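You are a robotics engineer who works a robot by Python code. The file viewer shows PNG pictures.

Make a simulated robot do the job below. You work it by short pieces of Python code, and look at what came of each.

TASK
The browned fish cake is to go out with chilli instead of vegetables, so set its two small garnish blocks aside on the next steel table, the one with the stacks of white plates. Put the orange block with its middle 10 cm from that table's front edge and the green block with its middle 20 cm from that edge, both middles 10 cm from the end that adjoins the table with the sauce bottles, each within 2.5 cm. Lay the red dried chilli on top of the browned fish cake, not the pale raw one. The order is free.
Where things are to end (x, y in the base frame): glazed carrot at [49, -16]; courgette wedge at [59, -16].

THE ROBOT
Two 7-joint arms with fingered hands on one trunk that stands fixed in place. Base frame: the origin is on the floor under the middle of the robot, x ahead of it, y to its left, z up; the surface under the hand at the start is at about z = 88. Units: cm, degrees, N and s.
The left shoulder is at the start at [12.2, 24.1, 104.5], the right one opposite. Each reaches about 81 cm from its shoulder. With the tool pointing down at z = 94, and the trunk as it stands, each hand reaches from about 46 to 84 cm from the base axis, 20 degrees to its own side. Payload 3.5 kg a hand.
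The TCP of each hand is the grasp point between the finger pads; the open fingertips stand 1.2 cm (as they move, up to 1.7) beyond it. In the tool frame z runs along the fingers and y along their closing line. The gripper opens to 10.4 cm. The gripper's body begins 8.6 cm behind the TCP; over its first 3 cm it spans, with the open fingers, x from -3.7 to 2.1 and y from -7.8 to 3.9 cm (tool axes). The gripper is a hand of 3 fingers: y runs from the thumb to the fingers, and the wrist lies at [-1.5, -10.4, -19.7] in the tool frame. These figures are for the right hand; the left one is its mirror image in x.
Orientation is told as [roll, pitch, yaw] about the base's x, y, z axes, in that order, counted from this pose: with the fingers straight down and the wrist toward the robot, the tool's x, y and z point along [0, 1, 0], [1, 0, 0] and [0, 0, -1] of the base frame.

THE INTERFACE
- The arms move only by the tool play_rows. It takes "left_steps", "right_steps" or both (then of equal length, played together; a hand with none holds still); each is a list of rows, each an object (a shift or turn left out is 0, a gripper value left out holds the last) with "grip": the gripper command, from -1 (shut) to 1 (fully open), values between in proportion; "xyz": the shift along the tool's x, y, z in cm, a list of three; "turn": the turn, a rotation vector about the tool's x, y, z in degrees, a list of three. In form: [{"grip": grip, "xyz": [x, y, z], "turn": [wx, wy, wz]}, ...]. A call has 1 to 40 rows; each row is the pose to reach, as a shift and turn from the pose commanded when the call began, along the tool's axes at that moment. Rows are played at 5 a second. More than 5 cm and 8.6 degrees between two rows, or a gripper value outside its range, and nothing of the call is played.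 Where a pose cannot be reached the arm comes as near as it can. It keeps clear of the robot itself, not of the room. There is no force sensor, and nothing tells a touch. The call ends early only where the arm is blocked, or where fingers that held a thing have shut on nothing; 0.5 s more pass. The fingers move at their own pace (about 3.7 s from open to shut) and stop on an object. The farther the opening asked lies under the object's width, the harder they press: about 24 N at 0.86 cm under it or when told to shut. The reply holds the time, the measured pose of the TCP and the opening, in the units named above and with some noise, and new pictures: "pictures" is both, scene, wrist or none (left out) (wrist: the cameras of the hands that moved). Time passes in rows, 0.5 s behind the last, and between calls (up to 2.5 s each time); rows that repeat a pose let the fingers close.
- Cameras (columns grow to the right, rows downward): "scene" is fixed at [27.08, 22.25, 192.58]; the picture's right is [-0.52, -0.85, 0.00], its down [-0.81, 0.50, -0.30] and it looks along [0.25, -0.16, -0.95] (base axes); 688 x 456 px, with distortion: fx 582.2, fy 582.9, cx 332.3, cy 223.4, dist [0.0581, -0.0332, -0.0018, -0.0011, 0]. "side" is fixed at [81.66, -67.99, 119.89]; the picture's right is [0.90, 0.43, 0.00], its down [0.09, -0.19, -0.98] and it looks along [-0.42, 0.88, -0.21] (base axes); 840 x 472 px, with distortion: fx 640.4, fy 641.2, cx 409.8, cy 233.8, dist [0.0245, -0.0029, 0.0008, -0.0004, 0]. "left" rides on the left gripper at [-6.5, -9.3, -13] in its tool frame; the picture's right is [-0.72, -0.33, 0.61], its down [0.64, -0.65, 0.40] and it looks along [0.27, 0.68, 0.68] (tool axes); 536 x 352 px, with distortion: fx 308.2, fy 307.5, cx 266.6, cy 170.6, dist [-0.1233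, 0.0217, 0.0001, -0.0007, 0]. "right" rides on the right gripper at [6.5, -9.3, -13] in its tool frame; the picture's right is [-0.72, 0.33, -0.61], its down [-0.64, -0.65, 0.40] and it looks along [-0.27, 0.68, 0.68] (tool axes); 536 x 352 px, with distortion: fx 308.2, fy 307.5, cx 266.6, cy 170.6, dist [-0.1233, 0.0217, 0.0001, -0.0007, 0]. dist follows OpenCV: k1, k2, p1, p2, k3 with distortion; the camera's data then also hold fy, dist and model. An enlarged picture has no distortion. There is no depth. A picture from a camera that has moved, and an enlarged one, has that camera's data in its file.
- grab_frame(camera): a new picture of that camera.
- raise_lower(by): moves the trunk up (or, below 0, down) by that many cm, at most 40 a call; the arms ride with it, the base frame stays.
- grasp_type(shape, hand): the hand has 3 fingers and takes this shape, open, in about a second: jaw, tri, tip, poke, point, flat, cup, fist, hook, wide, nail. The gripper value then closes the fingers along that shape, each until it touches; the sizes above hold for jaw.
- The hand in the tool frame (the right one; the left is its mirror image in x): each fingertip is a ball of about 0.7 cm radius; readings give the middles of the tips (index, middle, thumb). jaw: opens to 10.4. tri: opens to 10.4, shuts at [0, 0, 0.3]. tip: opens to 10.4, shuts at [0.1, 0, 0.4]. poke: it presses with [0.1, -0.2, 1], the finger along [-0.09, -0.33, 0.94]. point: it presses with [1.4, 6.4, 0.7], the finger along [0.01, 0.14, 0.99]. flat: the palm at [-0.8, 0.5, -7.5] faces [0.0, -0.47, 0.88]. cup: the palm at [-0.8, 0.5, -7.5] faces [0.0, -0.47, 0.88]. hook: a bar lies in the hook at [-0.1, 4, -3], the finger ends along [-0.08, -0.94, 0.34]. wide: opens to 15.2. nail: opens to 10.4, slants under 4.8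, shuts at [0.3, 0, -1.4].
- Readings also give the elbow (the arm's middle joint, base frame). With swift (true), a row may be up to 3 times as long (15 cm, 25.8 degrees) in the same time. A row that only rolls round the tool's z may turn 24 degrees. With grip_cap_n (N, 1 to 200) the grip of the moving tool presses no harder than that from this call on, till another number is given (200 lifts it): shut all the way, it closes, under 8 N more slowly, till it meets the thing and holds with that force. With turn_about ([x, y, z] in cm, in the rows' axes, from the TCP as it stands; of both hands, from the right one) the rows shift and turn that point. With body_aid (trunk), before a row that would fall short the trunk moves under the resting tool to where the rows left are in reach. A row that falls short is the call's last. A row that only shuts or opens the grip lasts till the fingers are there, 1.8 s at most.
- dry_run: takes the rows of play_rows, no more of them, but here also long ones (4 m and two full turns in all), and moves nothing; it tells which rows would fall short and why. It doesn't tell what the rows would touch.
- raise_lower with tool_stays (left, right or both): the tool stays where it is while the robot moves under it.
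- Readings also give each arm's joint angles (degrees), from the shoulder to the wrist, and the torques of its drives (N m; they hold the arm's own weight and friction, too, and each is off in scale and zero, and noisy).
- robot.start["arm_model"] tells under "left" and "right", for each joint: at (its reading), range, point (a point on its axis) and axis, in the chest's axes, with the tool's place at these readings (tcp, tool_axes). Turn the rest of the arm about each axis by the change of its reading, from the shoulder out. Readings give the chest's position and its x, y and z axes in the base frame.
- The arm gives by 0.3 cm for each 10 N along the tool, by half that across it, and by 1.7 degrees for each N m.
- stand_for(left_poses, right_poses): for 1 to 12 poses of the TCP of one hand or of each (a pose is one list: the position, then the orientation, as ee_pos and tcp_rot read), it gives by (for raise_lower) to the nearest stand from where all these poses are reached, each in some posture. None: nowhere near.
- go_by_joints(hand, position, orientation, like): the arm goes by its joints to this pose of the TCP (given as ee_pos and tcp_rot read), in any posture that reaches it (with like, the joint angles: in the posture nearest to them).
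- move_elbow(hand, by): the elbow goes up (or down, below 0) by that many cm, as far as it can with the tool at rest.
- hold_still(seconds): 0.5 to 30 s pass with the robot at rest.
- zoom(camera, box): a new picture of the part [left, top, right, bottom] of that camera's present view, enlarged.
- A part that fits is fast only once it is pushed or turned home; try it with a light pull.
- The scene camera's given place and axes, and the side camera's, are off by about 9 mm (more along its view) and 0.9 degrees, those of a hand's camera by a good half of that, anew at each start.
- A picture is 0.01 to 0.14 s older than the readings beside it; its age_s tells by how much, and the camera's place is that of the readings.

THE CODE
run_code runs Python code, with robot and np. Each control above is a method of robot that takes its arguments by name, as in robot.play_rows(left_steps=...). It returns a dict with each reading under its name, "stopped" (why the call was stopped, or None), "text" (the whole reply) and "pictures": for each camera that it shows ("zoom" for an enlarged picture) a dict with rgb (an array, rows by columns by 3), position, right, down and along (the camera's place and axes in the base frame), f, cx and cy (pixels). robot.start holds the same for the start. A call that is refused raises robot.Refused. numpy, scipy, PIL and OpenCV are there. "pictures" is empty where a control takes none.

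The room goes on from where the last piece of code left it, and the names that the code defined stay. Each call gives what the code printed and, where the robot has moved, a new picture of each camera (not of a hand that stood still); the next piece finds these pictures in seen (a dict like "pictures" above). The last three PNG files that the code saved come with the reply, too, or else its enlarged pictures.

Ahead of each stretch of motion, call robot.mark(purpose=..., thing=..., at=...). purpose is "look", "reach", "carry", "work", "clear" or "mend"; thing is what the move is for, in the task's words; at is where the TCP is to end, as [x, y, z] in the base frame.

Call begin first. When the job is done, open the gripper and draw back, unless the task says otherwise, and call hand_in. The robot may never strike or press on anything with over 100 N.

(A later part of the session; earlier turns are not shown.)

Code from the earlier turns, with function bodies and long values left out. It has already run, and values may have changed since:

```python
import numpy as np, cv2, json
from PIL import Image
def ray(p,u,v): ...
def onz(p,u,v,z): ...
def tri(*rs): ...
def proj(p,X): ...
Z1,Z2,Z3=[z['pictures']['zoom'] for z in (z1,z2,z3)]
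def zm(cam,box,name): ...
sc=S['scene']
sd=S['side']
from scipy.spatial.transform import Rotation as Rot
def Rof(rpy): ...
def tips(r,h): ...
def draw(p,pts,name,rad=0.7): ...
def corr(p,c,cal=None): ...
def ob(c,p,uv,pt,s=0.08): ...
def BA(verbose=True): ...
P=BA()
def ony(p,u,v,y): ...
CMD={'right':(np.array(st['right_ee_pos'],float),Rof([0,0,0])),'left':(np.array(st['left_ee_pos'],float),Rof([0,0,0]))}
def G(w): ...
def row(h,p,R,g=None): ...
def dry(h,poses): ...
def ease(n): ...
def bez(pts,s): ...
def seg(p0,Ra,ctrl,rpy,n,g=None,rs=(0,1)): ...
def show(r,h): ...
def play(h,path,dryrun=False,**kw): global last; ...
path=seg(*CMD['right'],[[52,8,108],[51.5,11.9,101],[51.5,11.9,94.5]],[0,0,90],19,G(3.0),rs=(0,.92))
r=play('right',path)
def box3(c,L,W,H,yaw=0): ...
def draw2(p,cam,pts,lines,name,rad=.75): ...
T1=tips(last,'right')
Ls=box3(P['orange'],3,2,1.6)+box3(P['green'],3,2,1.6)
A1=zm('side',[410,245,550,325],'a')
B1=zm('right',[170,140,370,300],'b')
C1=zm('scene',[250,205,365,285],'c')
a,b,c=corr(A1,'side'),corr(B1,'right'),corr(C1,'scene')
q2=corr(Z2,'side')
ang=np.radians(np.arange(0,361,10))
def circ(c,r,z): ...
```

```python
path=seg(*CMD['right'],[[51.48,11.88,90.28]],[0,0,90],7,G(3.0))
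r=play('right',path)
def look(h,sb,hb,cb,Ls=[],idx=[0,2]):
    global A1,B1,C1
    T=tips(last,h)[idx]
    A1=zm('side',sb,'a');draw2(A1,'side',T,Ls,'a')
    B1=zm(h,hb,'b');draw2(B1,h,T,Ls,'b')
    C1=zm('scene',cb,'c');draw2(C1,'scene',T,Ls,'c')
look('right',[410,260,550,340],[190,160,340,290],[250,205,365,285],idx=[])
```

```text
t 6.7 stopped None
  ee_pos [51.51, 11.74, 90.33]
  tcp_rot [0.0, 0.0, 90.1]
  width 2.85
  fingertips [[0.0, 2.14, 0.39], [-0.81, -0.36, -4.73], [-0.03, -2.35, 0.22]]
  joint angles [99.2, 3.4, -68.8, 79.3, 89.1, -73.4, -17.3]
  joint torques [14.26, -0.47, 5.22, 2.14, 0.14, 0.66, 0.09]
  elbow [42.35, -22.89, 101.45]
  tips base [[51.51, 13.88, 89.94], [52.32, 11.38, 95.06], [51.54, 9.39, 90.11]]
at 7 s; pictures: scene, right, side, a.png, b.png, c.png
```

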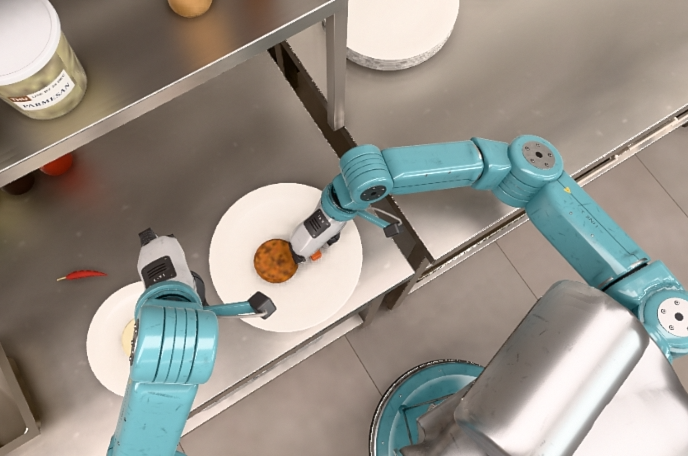

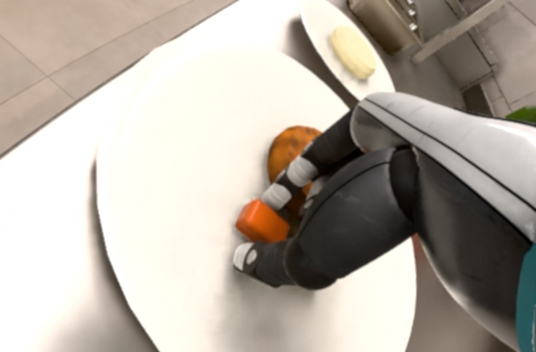

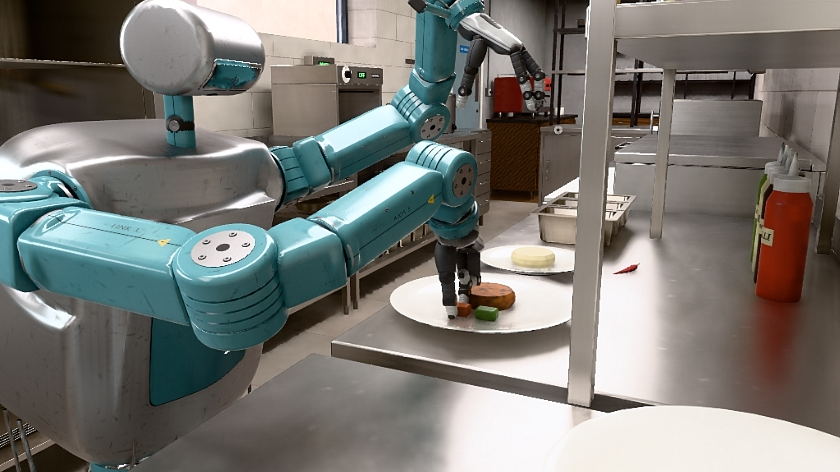

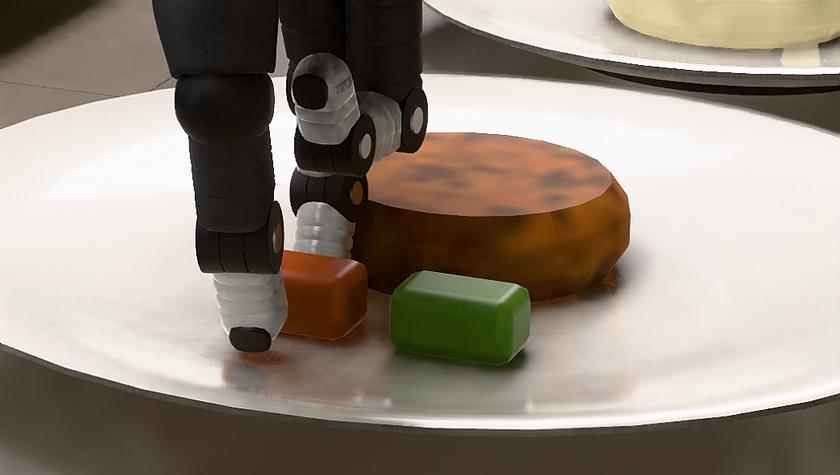

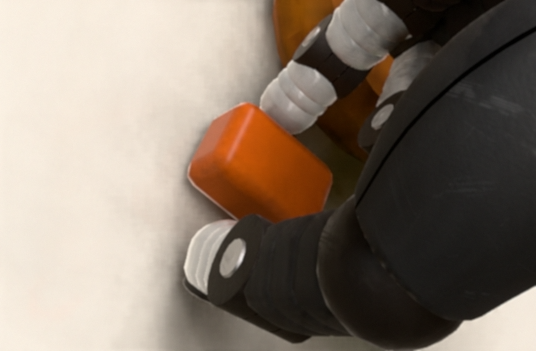

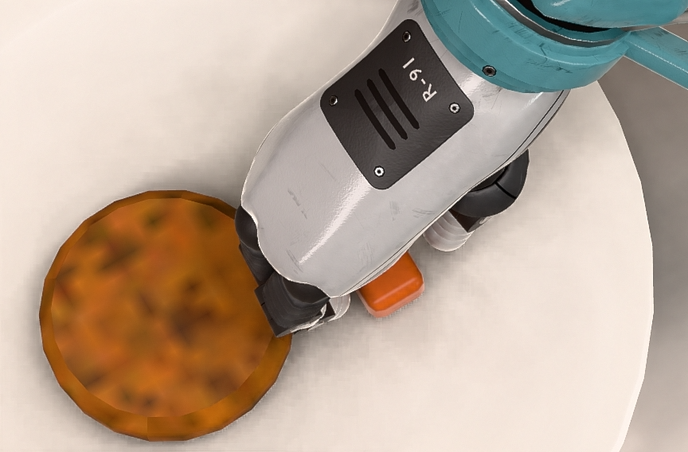

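```python
Rg=Rof([0,0,90])
r=play('right',[(np.array([51.55,11.98,90.25]),Rg,-1)]*2,grip_cap_n=8)
print(r['text'])
look('right',[410,260,550,340],[190,160,340,290],[250,205,365,285],idx=[])
```

```text
t 7.6 stopped None
  ee_pos [51.48, 11.9, 90.33]
  tcp_rot [0.0, 0.0, 90.1]
  width 1.62
  fingertips [[0.05, 1.47, 0.35], [-0.81, -0.36, -4.73], [-0.01, -1.86, 0.39]]
  joint angles [99.2, 3.1, -68.7, 78.8, 89.1, -73.4, -17.5]
  joint torques [14.16, -0.79, 5.01, 1.74, 0.11, 0.6, 0.1]
  elbow [42.18, -22.9, 101.87]
  tips base [[51.43, 13.37, 89.98], [52.29, 11.54, 95.06], [51.49, 10.04, 89.94]]
time: 7.6
left_ee_pos: [50.15, 30.54, 117.68]
left_tcp_rot: [0.0, -0.1, 0.0]
left_width: 10.37
left_shape: jaw
left_fingertips: [[-0.57, 5.79, 0.32], [1.1, 5.88, 0.35], [0.0, -5.93, 0.16]]
left_joint angles: [134.0, 51.5, -57.7, 94.3, 85.5, -115.1, 40.2]
left_joint torques: [8.87, -3.22, 3.28, -1.32, -0.29, 0.5, 0.04]
left_elbow: [29.94, 46.21, 115.46]
right_ee_pos: [51.48, 11.9, 90.33]
right_tcp_rot: [0.0, 0.0, 90.1]
right_width: 1.62
right_shape: tip
right_fingertips: [[0.05, 1.47, 0.35], [-0.81, -0.36, -4.73], [-0.01, -1.86, 0.39]]
right_joint angles: [99.2, 3.1, -68.7, 78.8, 89.1, -73.4, -17.5]
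right_joint torques: [14.16, -0.79, 5.01, 1.74, 0.11, 0.6, 0.1]
right_elbow: [42.18, -22.9, 101.87]
right joints allow a turn about the tool's z of: [130.0, -50.0]
trunk travel left (down, up): [-14.4, 61.0]
chest position: [10.2, 0.09, 105.06]
chest axes: [[0.9587, 0.0, -0.2843], [0.0, 1.0, 0.0], [0.2843, 0.0, 0.9587]]
at 8 s; pictures: scene, right, side, a.png, b.png, c.png
```

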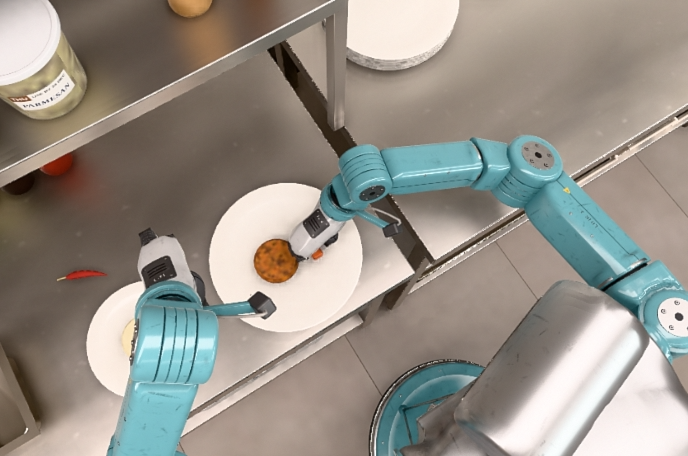

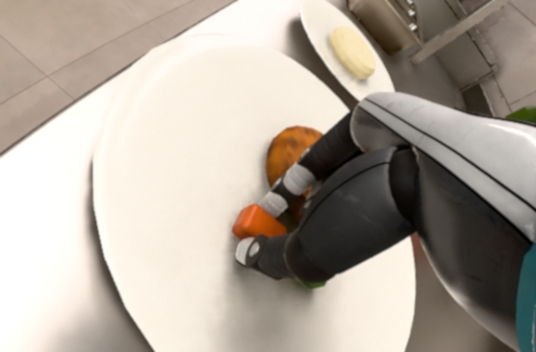

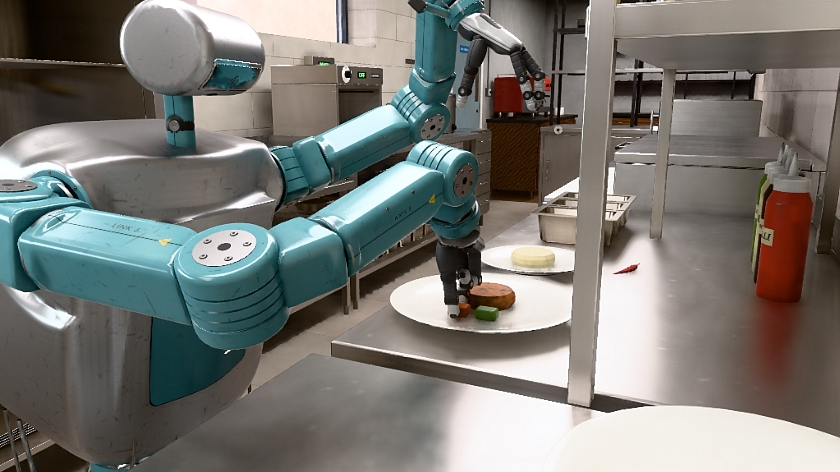

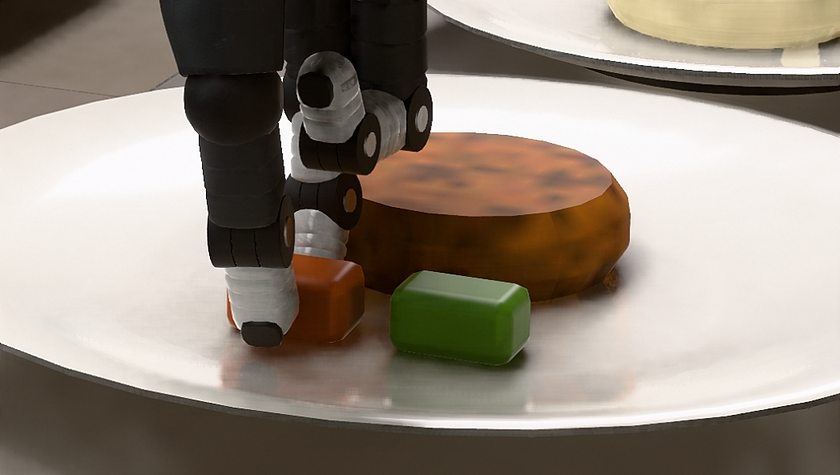

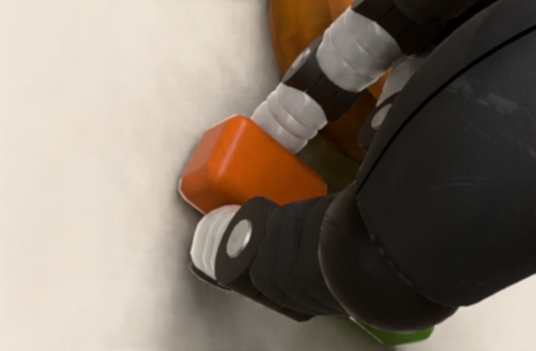

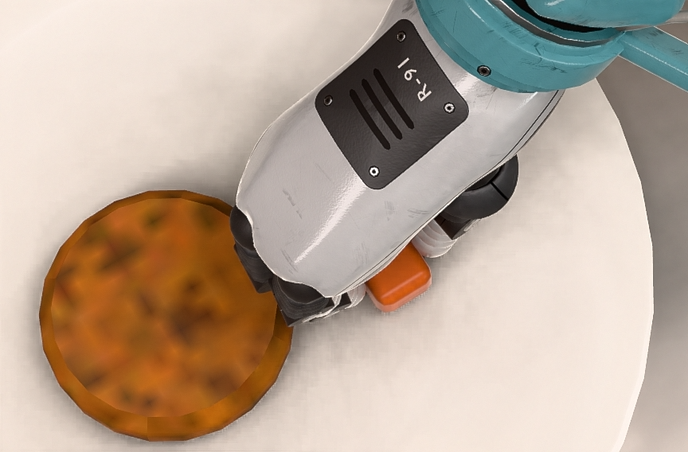

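```python
robot.mark(purpose='carry',thing='orange block (glazed carrot)',at=[48.9,-15.95,89.25])
path=seg(*CMD['right'],[[51.5,11.9,99],[51,8,98],[48.9,-15.95,100],[48.9,-15.95,90.3]],[0,0,90],17,-1)
t=robot.dry_run(right_steps=[row('right',*a) for a in path])['text'];print(t)
if 'every row is in reach' in t:
    r=play('right',path)
    u=proj(corr(sd,'side'),[49,-16,89])[0];v=proj(corr(sc,'scene'),[49,-16,89])[0]
    look('right',[int(u[0]-70),int(u[1]-45),int(u[0]+70),int(u[1]+35)],[190,160,340,290],[int(v[0]-58),int(v[1]-40),int(v[0]+58),int(v[1]+40)],idx=[])
```

```text
every row is in reach
right fingertips at the last pose, as now bent (base frame): [[48.9, -14.6, 90.0], [49.8, -16.4, 95.1], [48.9, -17.9, 90.1]]
t 10.9 stopped stopped in row 15 (right hand): the held thing left the tool; the commanded pose is now the measured one
  ee_pos [48.76, -15.78, 91.97]
  tcp_rot [0.0, 0.0, 90.1]
  width 0.0
  fingertips [[0.15, 0.58, 0.32], [-0.89, -0.36, -4.78], [-0.01, -0.78, 0.33]]
  joint angles [89.3, 48.3, -52.7, 107.8, 106.2, -85.0, -31.4]
  joint torques [12.1, 1.15, 4.97, 0.69, 0.29, 0.57, 0.05]
  elbow [33.44, -45.16, 99.73]
  tips base [[48.61, -15.2, 91.65], [49.65, -16.14, 96.75], [48.77, -16.56, 91.64]]
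time: 10.9
left_ee_pos: [50.15, 30.53, 117.69]
left_tcp_rot: [0.0, -0.1, 0.0]
left_width: 10.37
left_shape: jaw
left_fingertips: [[-0.57, 5.79, 0.32], [1.1, 5.88, 0.35], [0.0, -5.93, 0.16]]
left_joint angles: [134.2, 51.4, -57.6, 94.2, 85.5, -115.3, 40.1]
left_joint torques: [8.88, -3.31, 3.39, -1.36, -0.32, 0.45, 0.07]
left_elbow: [29.88, 46.06, 115.37]
right_ee_pos: [48.76, -15.78, 91.97]
right_tcp_rot: [0.0, 0.0, 90.1]
right_width: 0.0
right_shape: tip
right_fingertips: [[0.15, 0.58, 0.32], [-0.89, -0.36, -4.78], [-0.01, -0.78, 0.33]]
right_joint angles: [89.3, 48.3, -52.7, 107.8, 106.2, -85.0, -31.4]
right_joint torques: [12.1, 1.15, 4.97, 0.69, 0.29, 0.57, 0.05]
right_elbow: [33.44, -45.16, 99.73]
right joints allow a turn about the tool's z of: [220.0, -150.0]
trunk travel left (down, up): [-14.3, 61.1]
chest position: [10.3, -0.08, 105.02]
chest axes: [[0.9583, 0.0001, -0.2858], [0.0, 1.0, 0.0002], [0.2858, -0.0001, 0.9583]]
stopped in row 15 (right hand): the held thing left the tool; the commanded pose is now the measured one
at 11 s; pictures: scene, right, side, a.png, b.png, c.png
```

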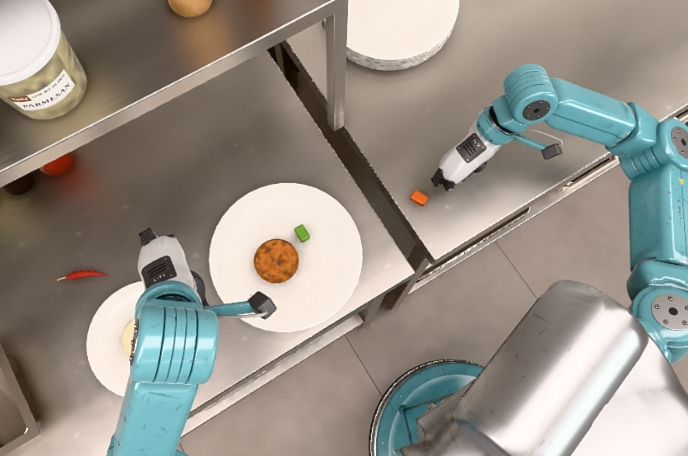

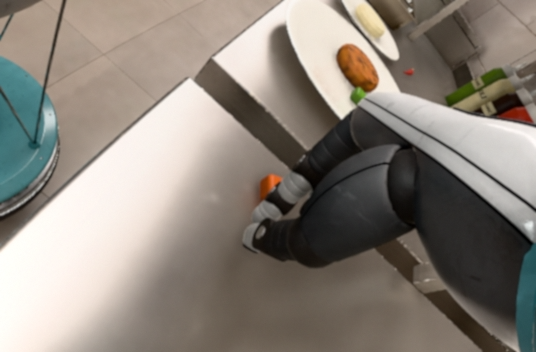

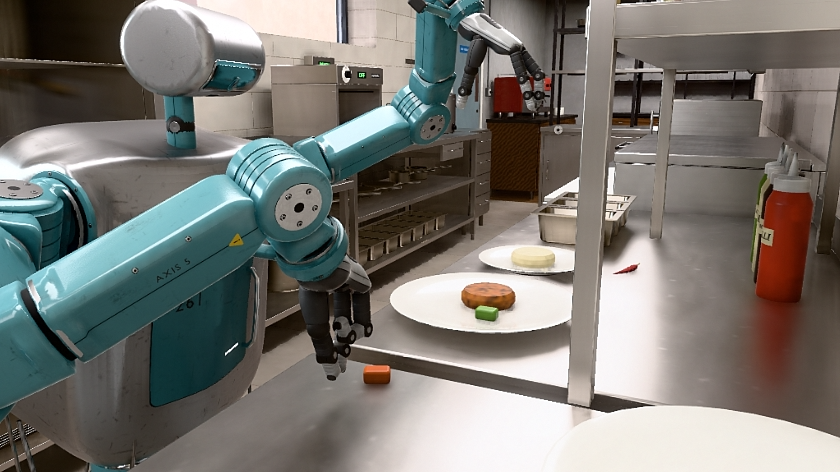

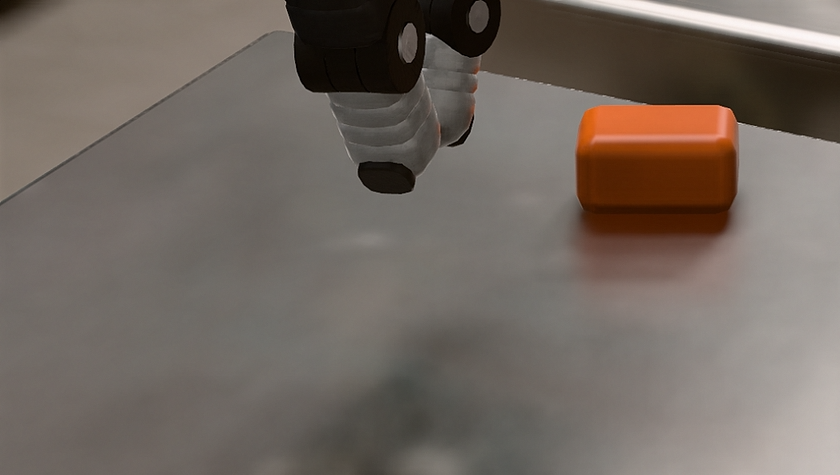

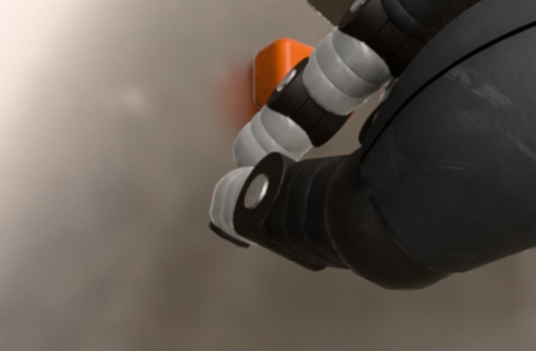

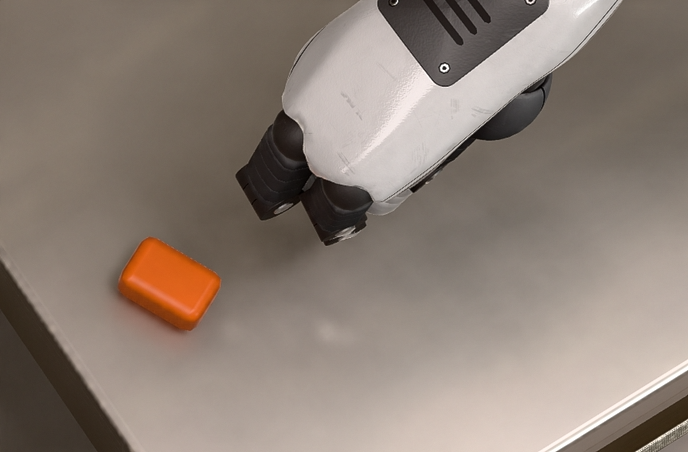

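```python
CMD['right']=(np.array(last['right_ee_pos'],float),Rof(last['right_tcp_rot']))
a,b,c=corr(A1,'side'),corr(B1,'right'),corr(C1,'scene')
X,e=tri(ray(a,657,122),ray(c,172,280));print(X,e)
def mask(p,kind):
    hsv=cv2.cvtColor(p['rgb'],cv2.COLOR_RGB2HSV)
    H,Sa,V=[hsv[...,i].astype(int) for i in range(3)]
    m={'o':(H<18)&(Sa>170)&(V>90),'g':(H>30)&(H<70)&(Sa>120),'r':((H<8)|(H>172))&(Sa>150)}[kind]
    n,lab,stt,_=cv2.connectedComponentsWithStats(m.astype(np.uint8))
    return lab==(1+np.argmax(stt[1:,4]))
def rect(p,kind,z):
    m=mask(p,kind);cs=max(cv2.findContours(m.astype(np.uint8),cv2.RETR_EXTERNAL,cv2.CHAIN_APPROX_NONE)[0],key=len)[:,0]
    W=np.array([onz(p,u,v,z)[:2] for u,v in cs],np.float32);return cv2.minAreaRect(W)
print(rect(c,'o',88.8))
print(rect(corr(Z1,'scene'),'g',89.8))
print('front bottom',onz(a,657,211,87.9))
Ls=box3(np.array([X[0],X[1],87.9+1.6]),2.9,1.85,1.6,26)
draw2(A1,'side',tips(last,'right')[[0,2]],Ls,'a');draw2(B1,'right',tips(last,'right')[[0,2]],Ls,'b');draw2(C1,'scene',[],Ls,'c')
```

```text
[50.4  -9.94 89.58] [0.0, 0.0]
((50.52302551269531, -9.979619979858398), (2.9773454666137695, 2.4027631282806396), 25.879840850830078)
((55.841224670410156, 12.060053825378418), (1.9487557411193848, 3.106111764907837), 89.62982940673828)
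front bottom [ 50.49205444 -10.1372258   87.9       ]
a [423.2 107.1]
a [389.5 139.2]
b [256.  152.7]
b [238.8 207.9]
at 11 s; pictures: a.png, b.png, c.png
```

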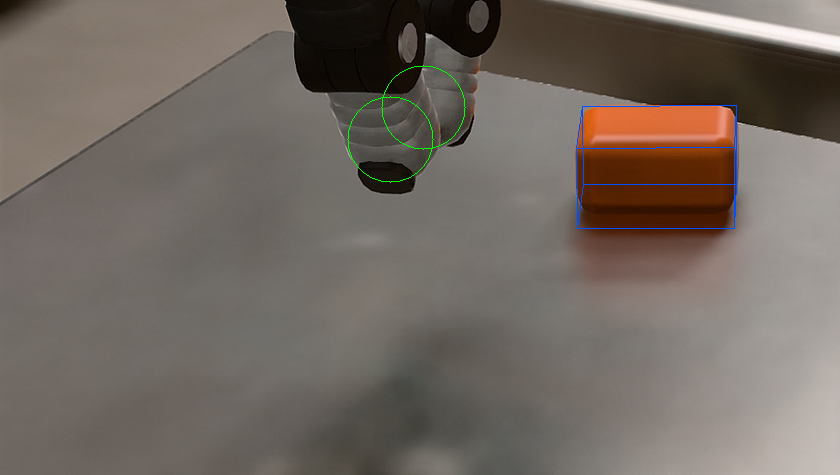

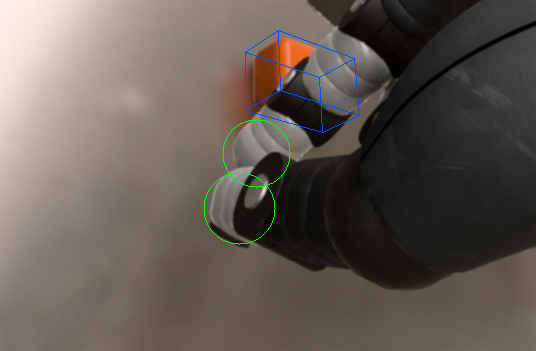

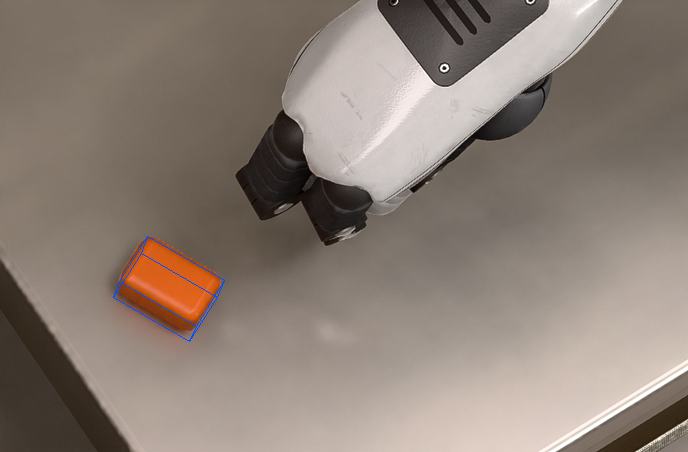

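```python
tg=[50.25,-10.05,89.22]
path=seg(*CMD['right'],[[49.8,-11.5,93.5],[50.25,-10.05,94],[50.25,-10.05,93],tg],[0,0,116],16,G(3.8),rs=(0,.6))
t=robot.dry_run(right_steps=[row('right',*a) for a in path])['text'];print(t)
if 'every row is in reach' in t:
    robot.mark(purpose='mend',thing='orange block (glazed carrot)',at=tg)
    r=robot.grasp_type(shape='jaw',hand='right');show(r,'right')
    r=play('right',path)
    def boxes(X):
        u=proj(corr(sd,'side'),X)[0];v=proj(corr(sc,'scene'),X)[0]
        return [int(u[0]-70),int(u[1]-45),int(u[0]+70),int(u[1]+35)],[190,160,340,290],[int(v[0]-58),int(v[1]-40),int(v[0]+58),int(v[1]+40)]
    look('right',*boxes(tg),idx=[])
```

```text
every row is in reach
right fingertips at the last pose, as now bent (base frame): [[49.9, -9.6, 88.8], [51.2, -9.9, 94.1], [50.7, -10.8, 88.9]]
t 11.8 stopped None
  ee_pos [48.79, -15.79, 91.97]
  tcp_rot [0.0, 0.0, 90.1]
  width 9.62
  fingertips [[0.4, 5.52, 0.45], [-1.06, 5.1, 0.58], [0.05, -5.68, 0.3]]
  joint angles [89.4, 48.2, -52.7, 107.7, 106.2, -85.1, -31.4]
  joint torques [12.07, 0.83, 5.08, 0.88, 0.37, 0.6, 0.07]
  elbow [33.44, -45.16, 99.73]
  tips base [[48.38, -10.27, 91.52], [49.84, -10.69, 91.39], [48.75, -21.47, 91.67]]
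t 15.3 stopped None
  ee_pos [50.41, -9.96, 89.42]
  tcp_rot [0.0, 0.0, 116.0]
  width 3.78
  fingertips [[0.56, 2.59, 0.45], [-1.11, 2.75, 0.36], [-0.07, -2.75, 0.32]]
  joint angles [89.9, 31.1, -56.4, 91.7, 107.6, -94.6, -54.5]
  joint torques [13.6, 0.76, 4.85, 2.25, 0.43, 0.41, 0.1]
  elbow [38.75, -37.72, 98.17]
  tips base [[48.77, -7.88, 88.97], [50.2, -7.0, 89.06], [51.68, -12.4, 89.1]]
at 15 s; pictures: scene, right, side, a.png, b.png, c.png
```

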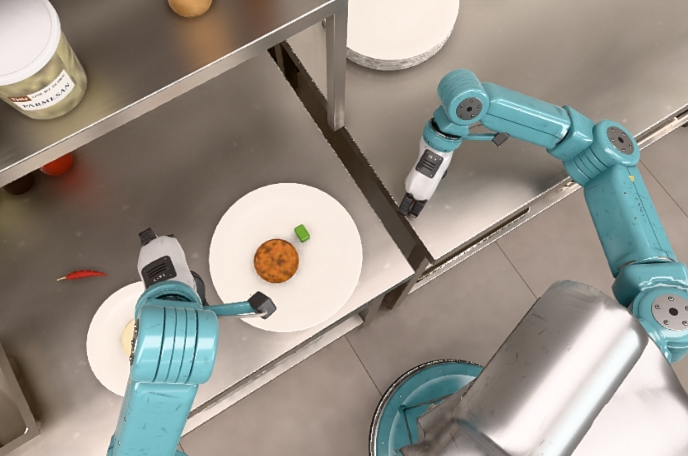

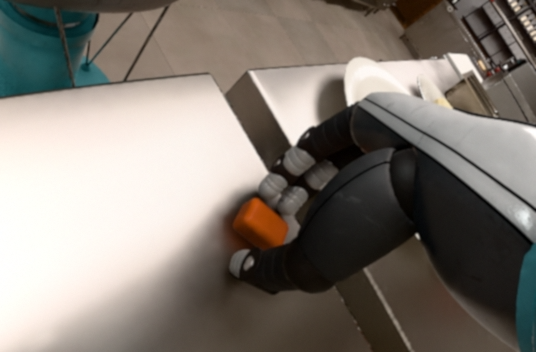

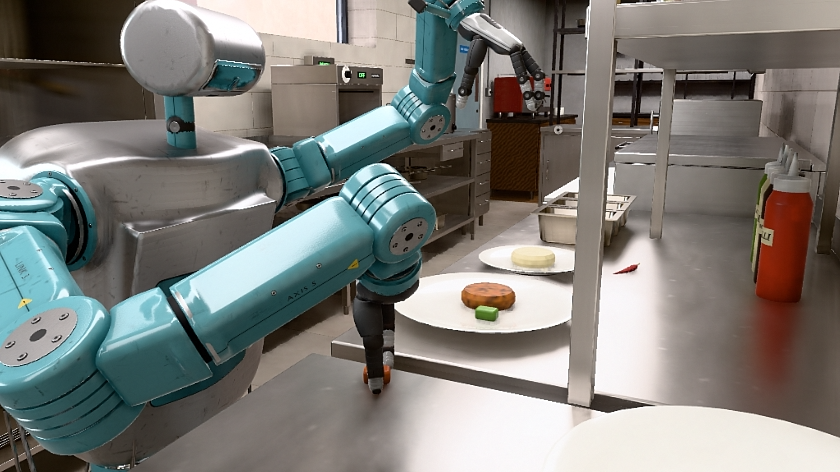

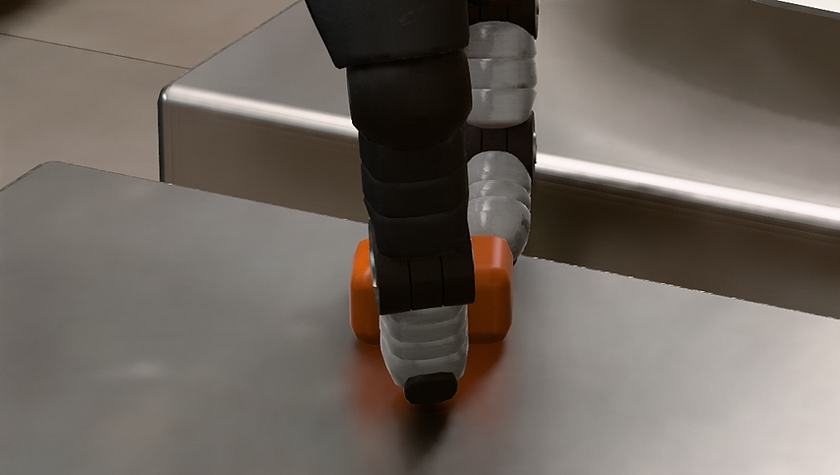

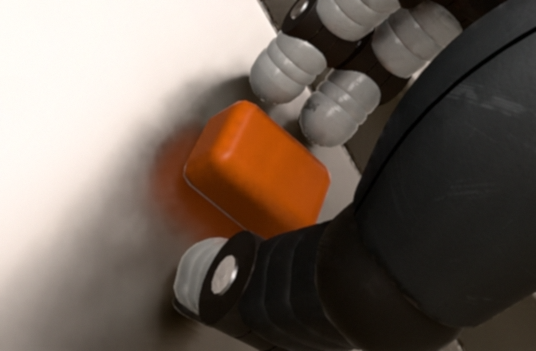

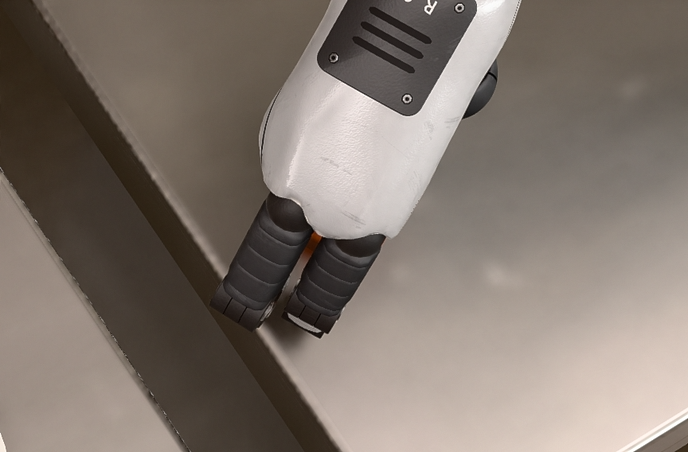

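```python
CMD['right']=(np.array([50.41,-9.96,89.38]),Rof([0,0,116]))
Rg=Rof([0,0,116])
p=np.array([50.22,-10.08,89.25])
r=play('right',[(p,Rg,-1)]*3,grip_cap_n=5)
look('right',*boxes(tg),idx=[])
Bg=B1
```

```text
t 16.4 stopped None
  ee_pos [50.16, -10.23, 89.47]
  tcp_rot [-0.1, 0.2, 115.9]
  width 1.23
  fingertips [[0.57, 1.45, 0.41], [-1.07, 1.42, 0.56], [0.03, -1.87, 0.41]]
  joint angles [89.8, 31.5, -56.3, 92.3, 107.6, -94.6, -54.2]
  joint torques [12.61, -0.32, 3.74, 1.62, 0.33, 0.33, 0.11]
  elbow [38.42, -37.66, 97.85]
  tips base [[49.02, -9.18, 89.05], [50.5, -8.49, 88.91], [50.95, -11.93, 89.07]]
at 16 s; pictures: scene, right, side, a.png, b.png, c.png
```

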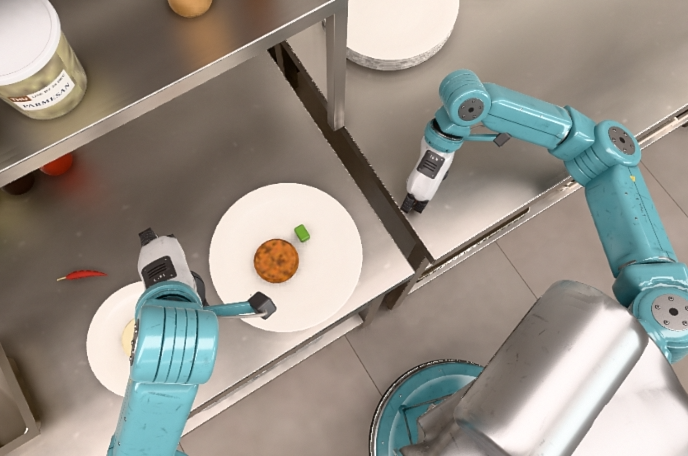

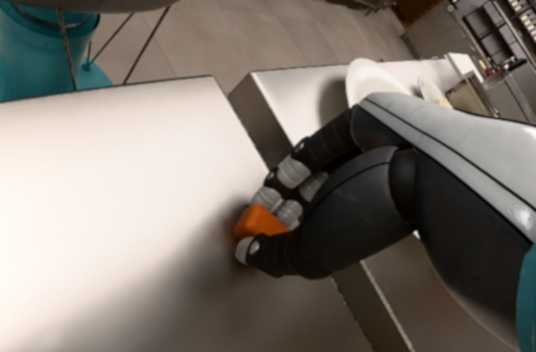

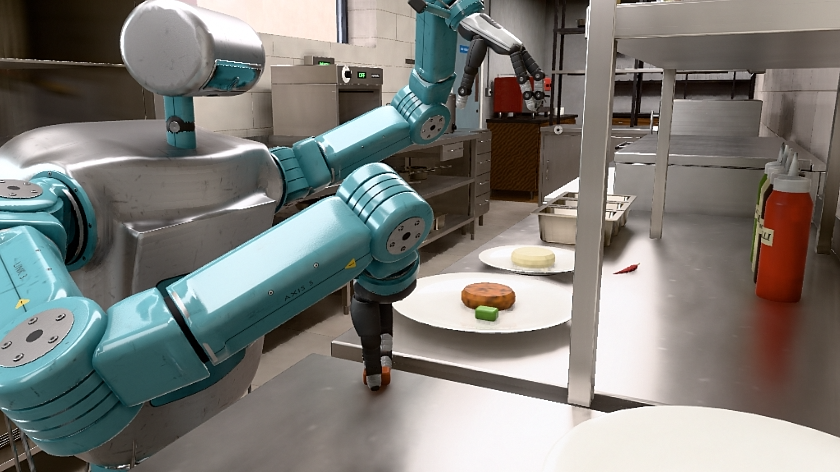

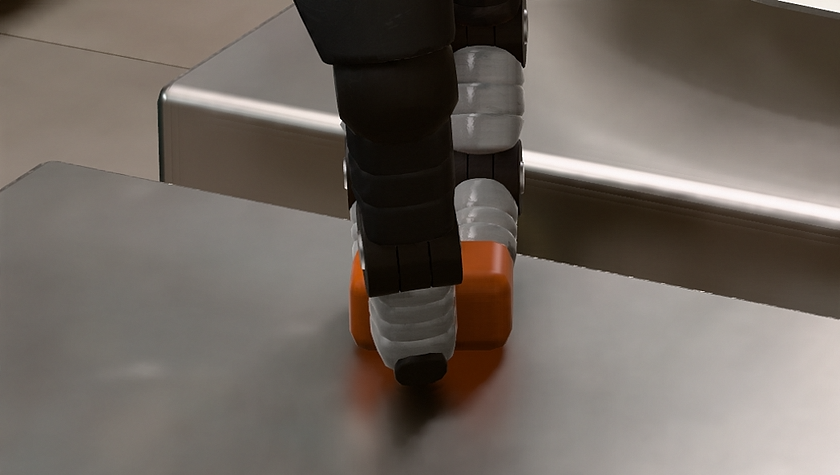

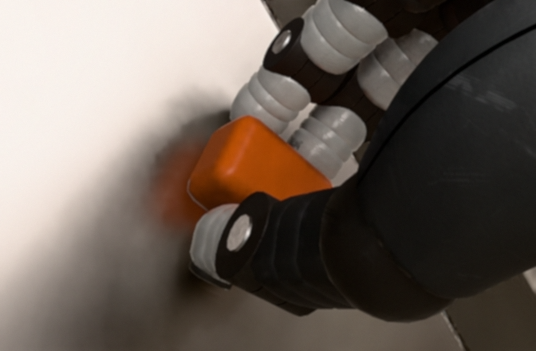

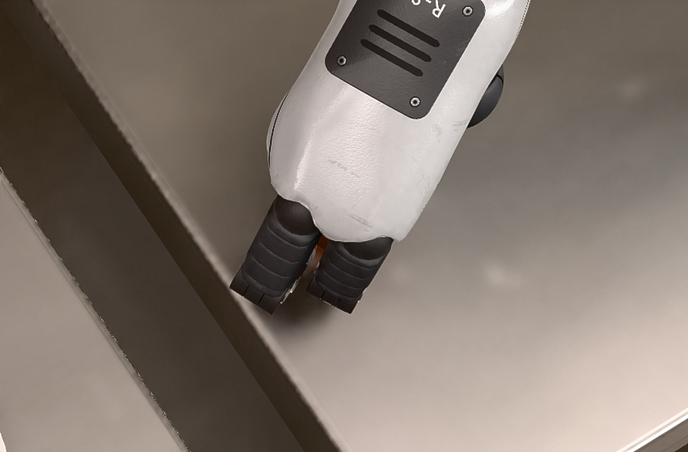

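```python
tg=[48.85,-15.9,89.45]
robot.mark(purpose='carry',thing='orange block (glazed carrot)',at=tg)
path=seg(*CMD['right'],[[50.22,-10.08,92],[48.85,-15.9,92.3],tg],[0,0,90],11,-1,rs=(.15,.85))
r=play('right',path)
look('right',*boxes(tg),idx=[])
```

```text
t 18.9 stopped None
  ee_pos [48.81, -15.93, 89.33]
  tcp_rot [0.0, 0.0, 90.3]
  width 1.28
  fingertips [[0.76, 1.45, 0.55], [-1.09, 1.33, 0.41], [-0.04, -1.59, 0.3]]
  joint angles [85.7, 49.3, -53.1, 108.8, 104.3, -82.9, -33.3]
  joint torques [11.62, 1.92, 5.04, 1.14, 0.35, 0.6, 0.09]
  elbow [32.73, -45.34, 98.11]
  tips base [[48.04, -14.48, 88.78], [49.89, -14.59, 88.92], [48.86, -17.52, 89.03]]
at 19 s; pictures: scene, right, side, a.png, b.png, c.png
```

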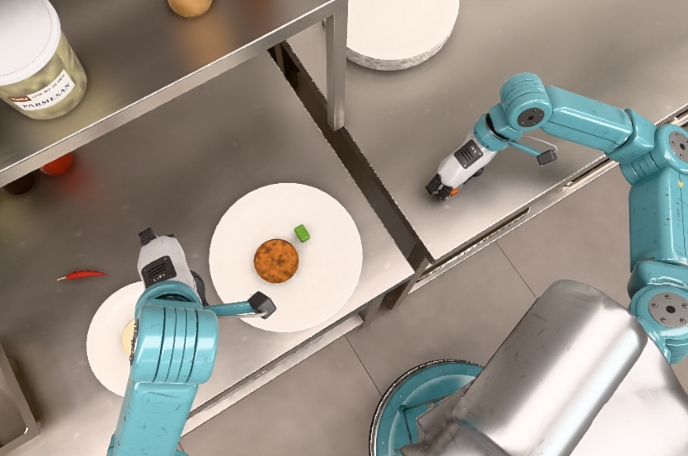

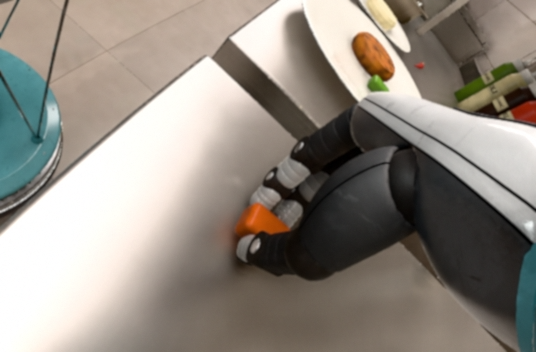

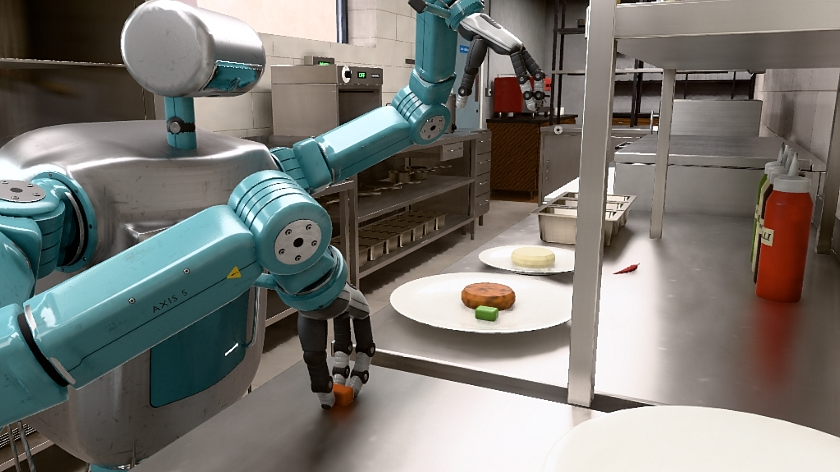

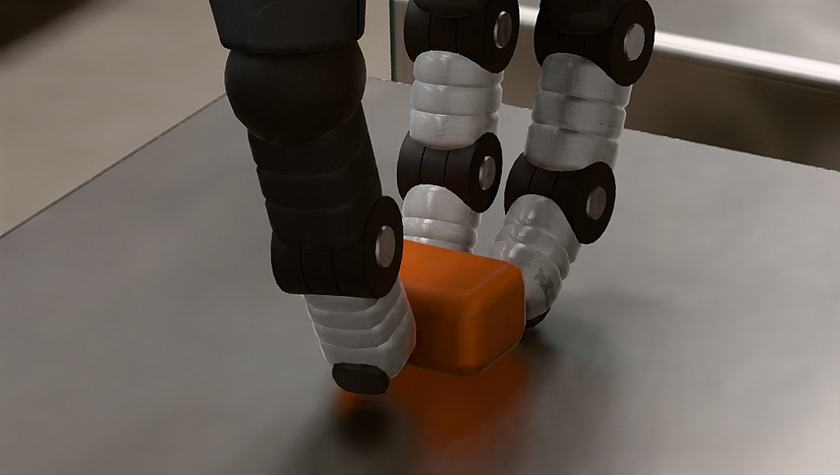

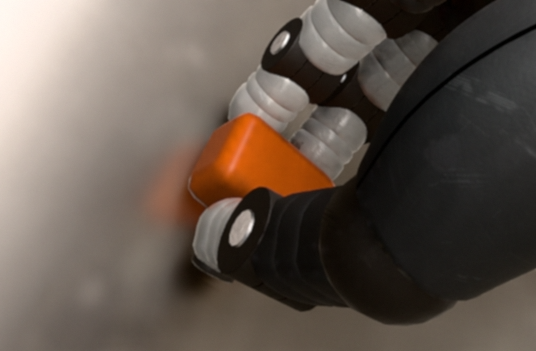

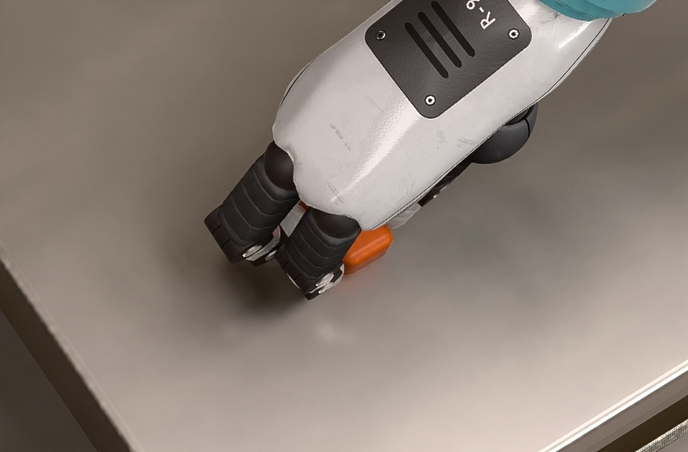

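```python
robot.mark(purpose='clear',thing='orange block (glazed carrot)',at=[48.85,-15.9,89.45])
p,Rg=CMD['right']
r=play('right',[(p,Rg,G(2.9))])
robot.mark(purpose='reach',thing='green block (courgette wedge)',at=[55.7,11.6,90.45])
path=seg(p,Rg,[[48.85,-15.9,99],[52,-6,97],[55.7,11.55,98],[55.7,11.55,92.7]],[0,0,90],15,G(2.9))
r=play('right',path)
Pg=np.array([55.78,12.1,90.56])
look('right',[410,260,550,340],[170,150,340,300],[250,205,365,285],Ls=box3(Pg,2.95,1.9,1.55),idx=[0,1,2])
```

```text
t 20.4 stopped None
  ee_pos [48.81, -15.93, 89.36]
  tcp_rot [0.0, 0.0, 90.3]
  width 3.09
  fingertips [[0.67, 2.09, 0.41], [-1.09, 2.15, 0.38], [-0.01, -2.29, 0.32]]
  joint angles [85.7, 49.3, -53.1, 108.8, 104.3, -83.0, -33.4]
  joint torques [11.54, 1.53, 5.01, 1.33, 0.35, 0.55, 0.07]
  elbow [32.73, -45.34, 98.11]
  tips base [[48.13, -13.84, 88.95], [49.89, -13.77, 88.98], [48.83, -18.22, 89.04]]
t 23.9 stopped None
  ee_pos [55.67, 11.37, 92.56]
  tcp_rot [0.0, 0.0, 90.3]
  width 3.03
  fingertips [[0.56, 2.08, 0.39], [-1.09, 2.15, 0.38], [-0.01, -2.29, 0.32]]
  joint angles [102.2, -1.0, -65.2, 64.7, 91.7, -77.4, -27.1]
  joint torques [15.28, -1.13, 4.65, 2.01, 0.23, 0.66, 0.15]
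  elbow [42.07, -20.99, 103.24]
  tips base [[55.1, 13.45, 92.17], [56.75, 13.53, 92.18], [55.69, 9.08, 92.24]]
a [456.5 198.1]
a [525.2 206.3]
a [418.9 252.5]
b [294.5 113.7]
b [339.9 149.5]
b [249.6 271.6]
c [282.6 179.7]
c [253.8 137.8]
c [392.3  93.7]
at 24 s; pictures: scene, right, side, a.png, b.png, c.png
```

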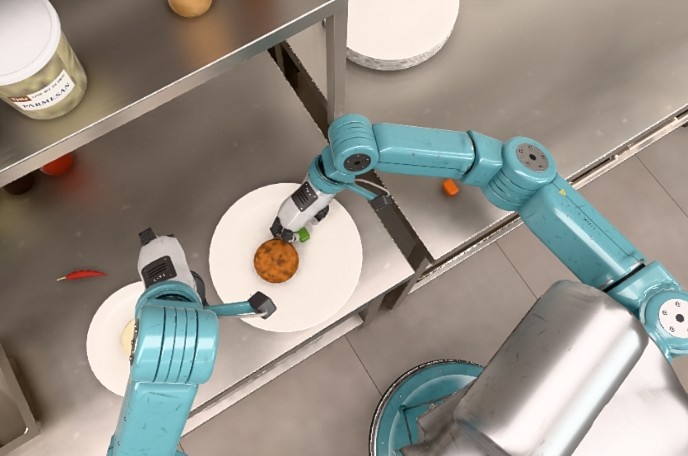

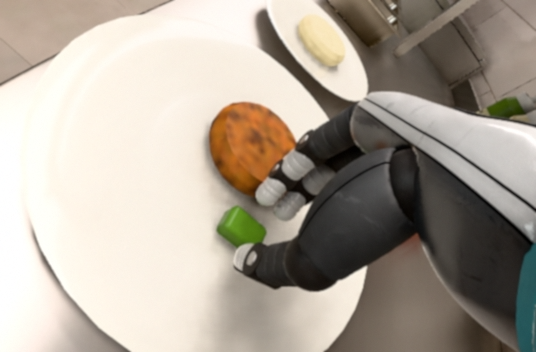

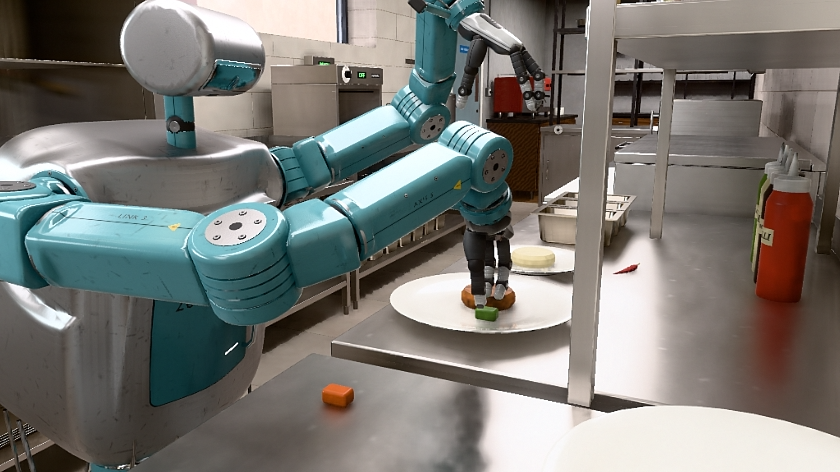

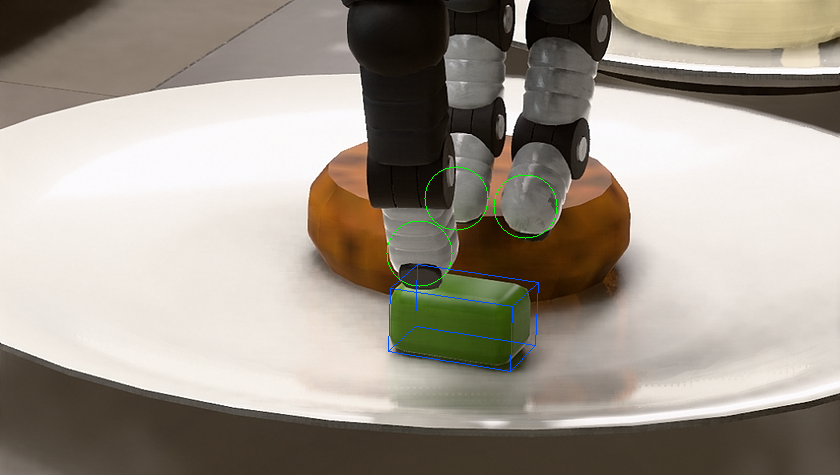

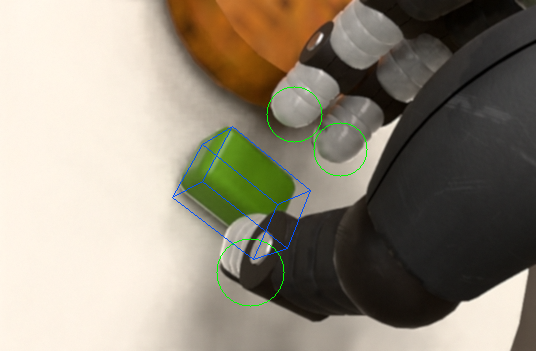

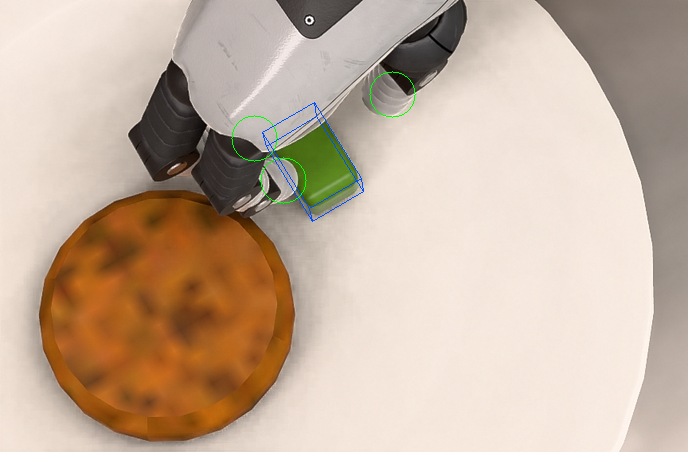

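```python
Rg=Rof([0,0,89.7])
path=seg(*CMD['right'],[[55.75,11.75,92],[55.75,11.75,90.48]],[0,0,89.7],6,G(2.9))
path+=[(np.array([55.75,11.9,90.48]),Rg,-1),(np.array([55.75,12.15,90.48]),Rg,-1),(np.array([55.75,12.2,90.48]),Rg,-1)]
r=play('right',path,grip_cap_n=5)
look('right',[410,260,550,340],[190,160,340,290],[250,205,365,285],idx=[])
```

```text
t 26.2 stopped None
  ee_pos [55.68, 12.04, 90.29]
  tcp_rot [-0.1, 0.0, 89.8]
  width 1.83
  fingertips [[0.64, 1.34, 0.4], [-1.11, 1.43, 0.39], [-0.02, -1.83, 0.3]]
  joint angles [99.9, -1.5, -66.2, 64.7, 89.8, -75.3, -27.1]
  joint torques [15.43, -1.25, 4.6, 1.91, 0.29, 0.52, 0.11]
  elbow [41.98, -20.63, 102.26]
  tips base [[55.05, 13.38, 89.89], [56.8, 13.47, 89.9], [55.69, 10.21, 89.99]]
at 26 s; pictures: scene, right, side, a.png, b.png, c.png
```

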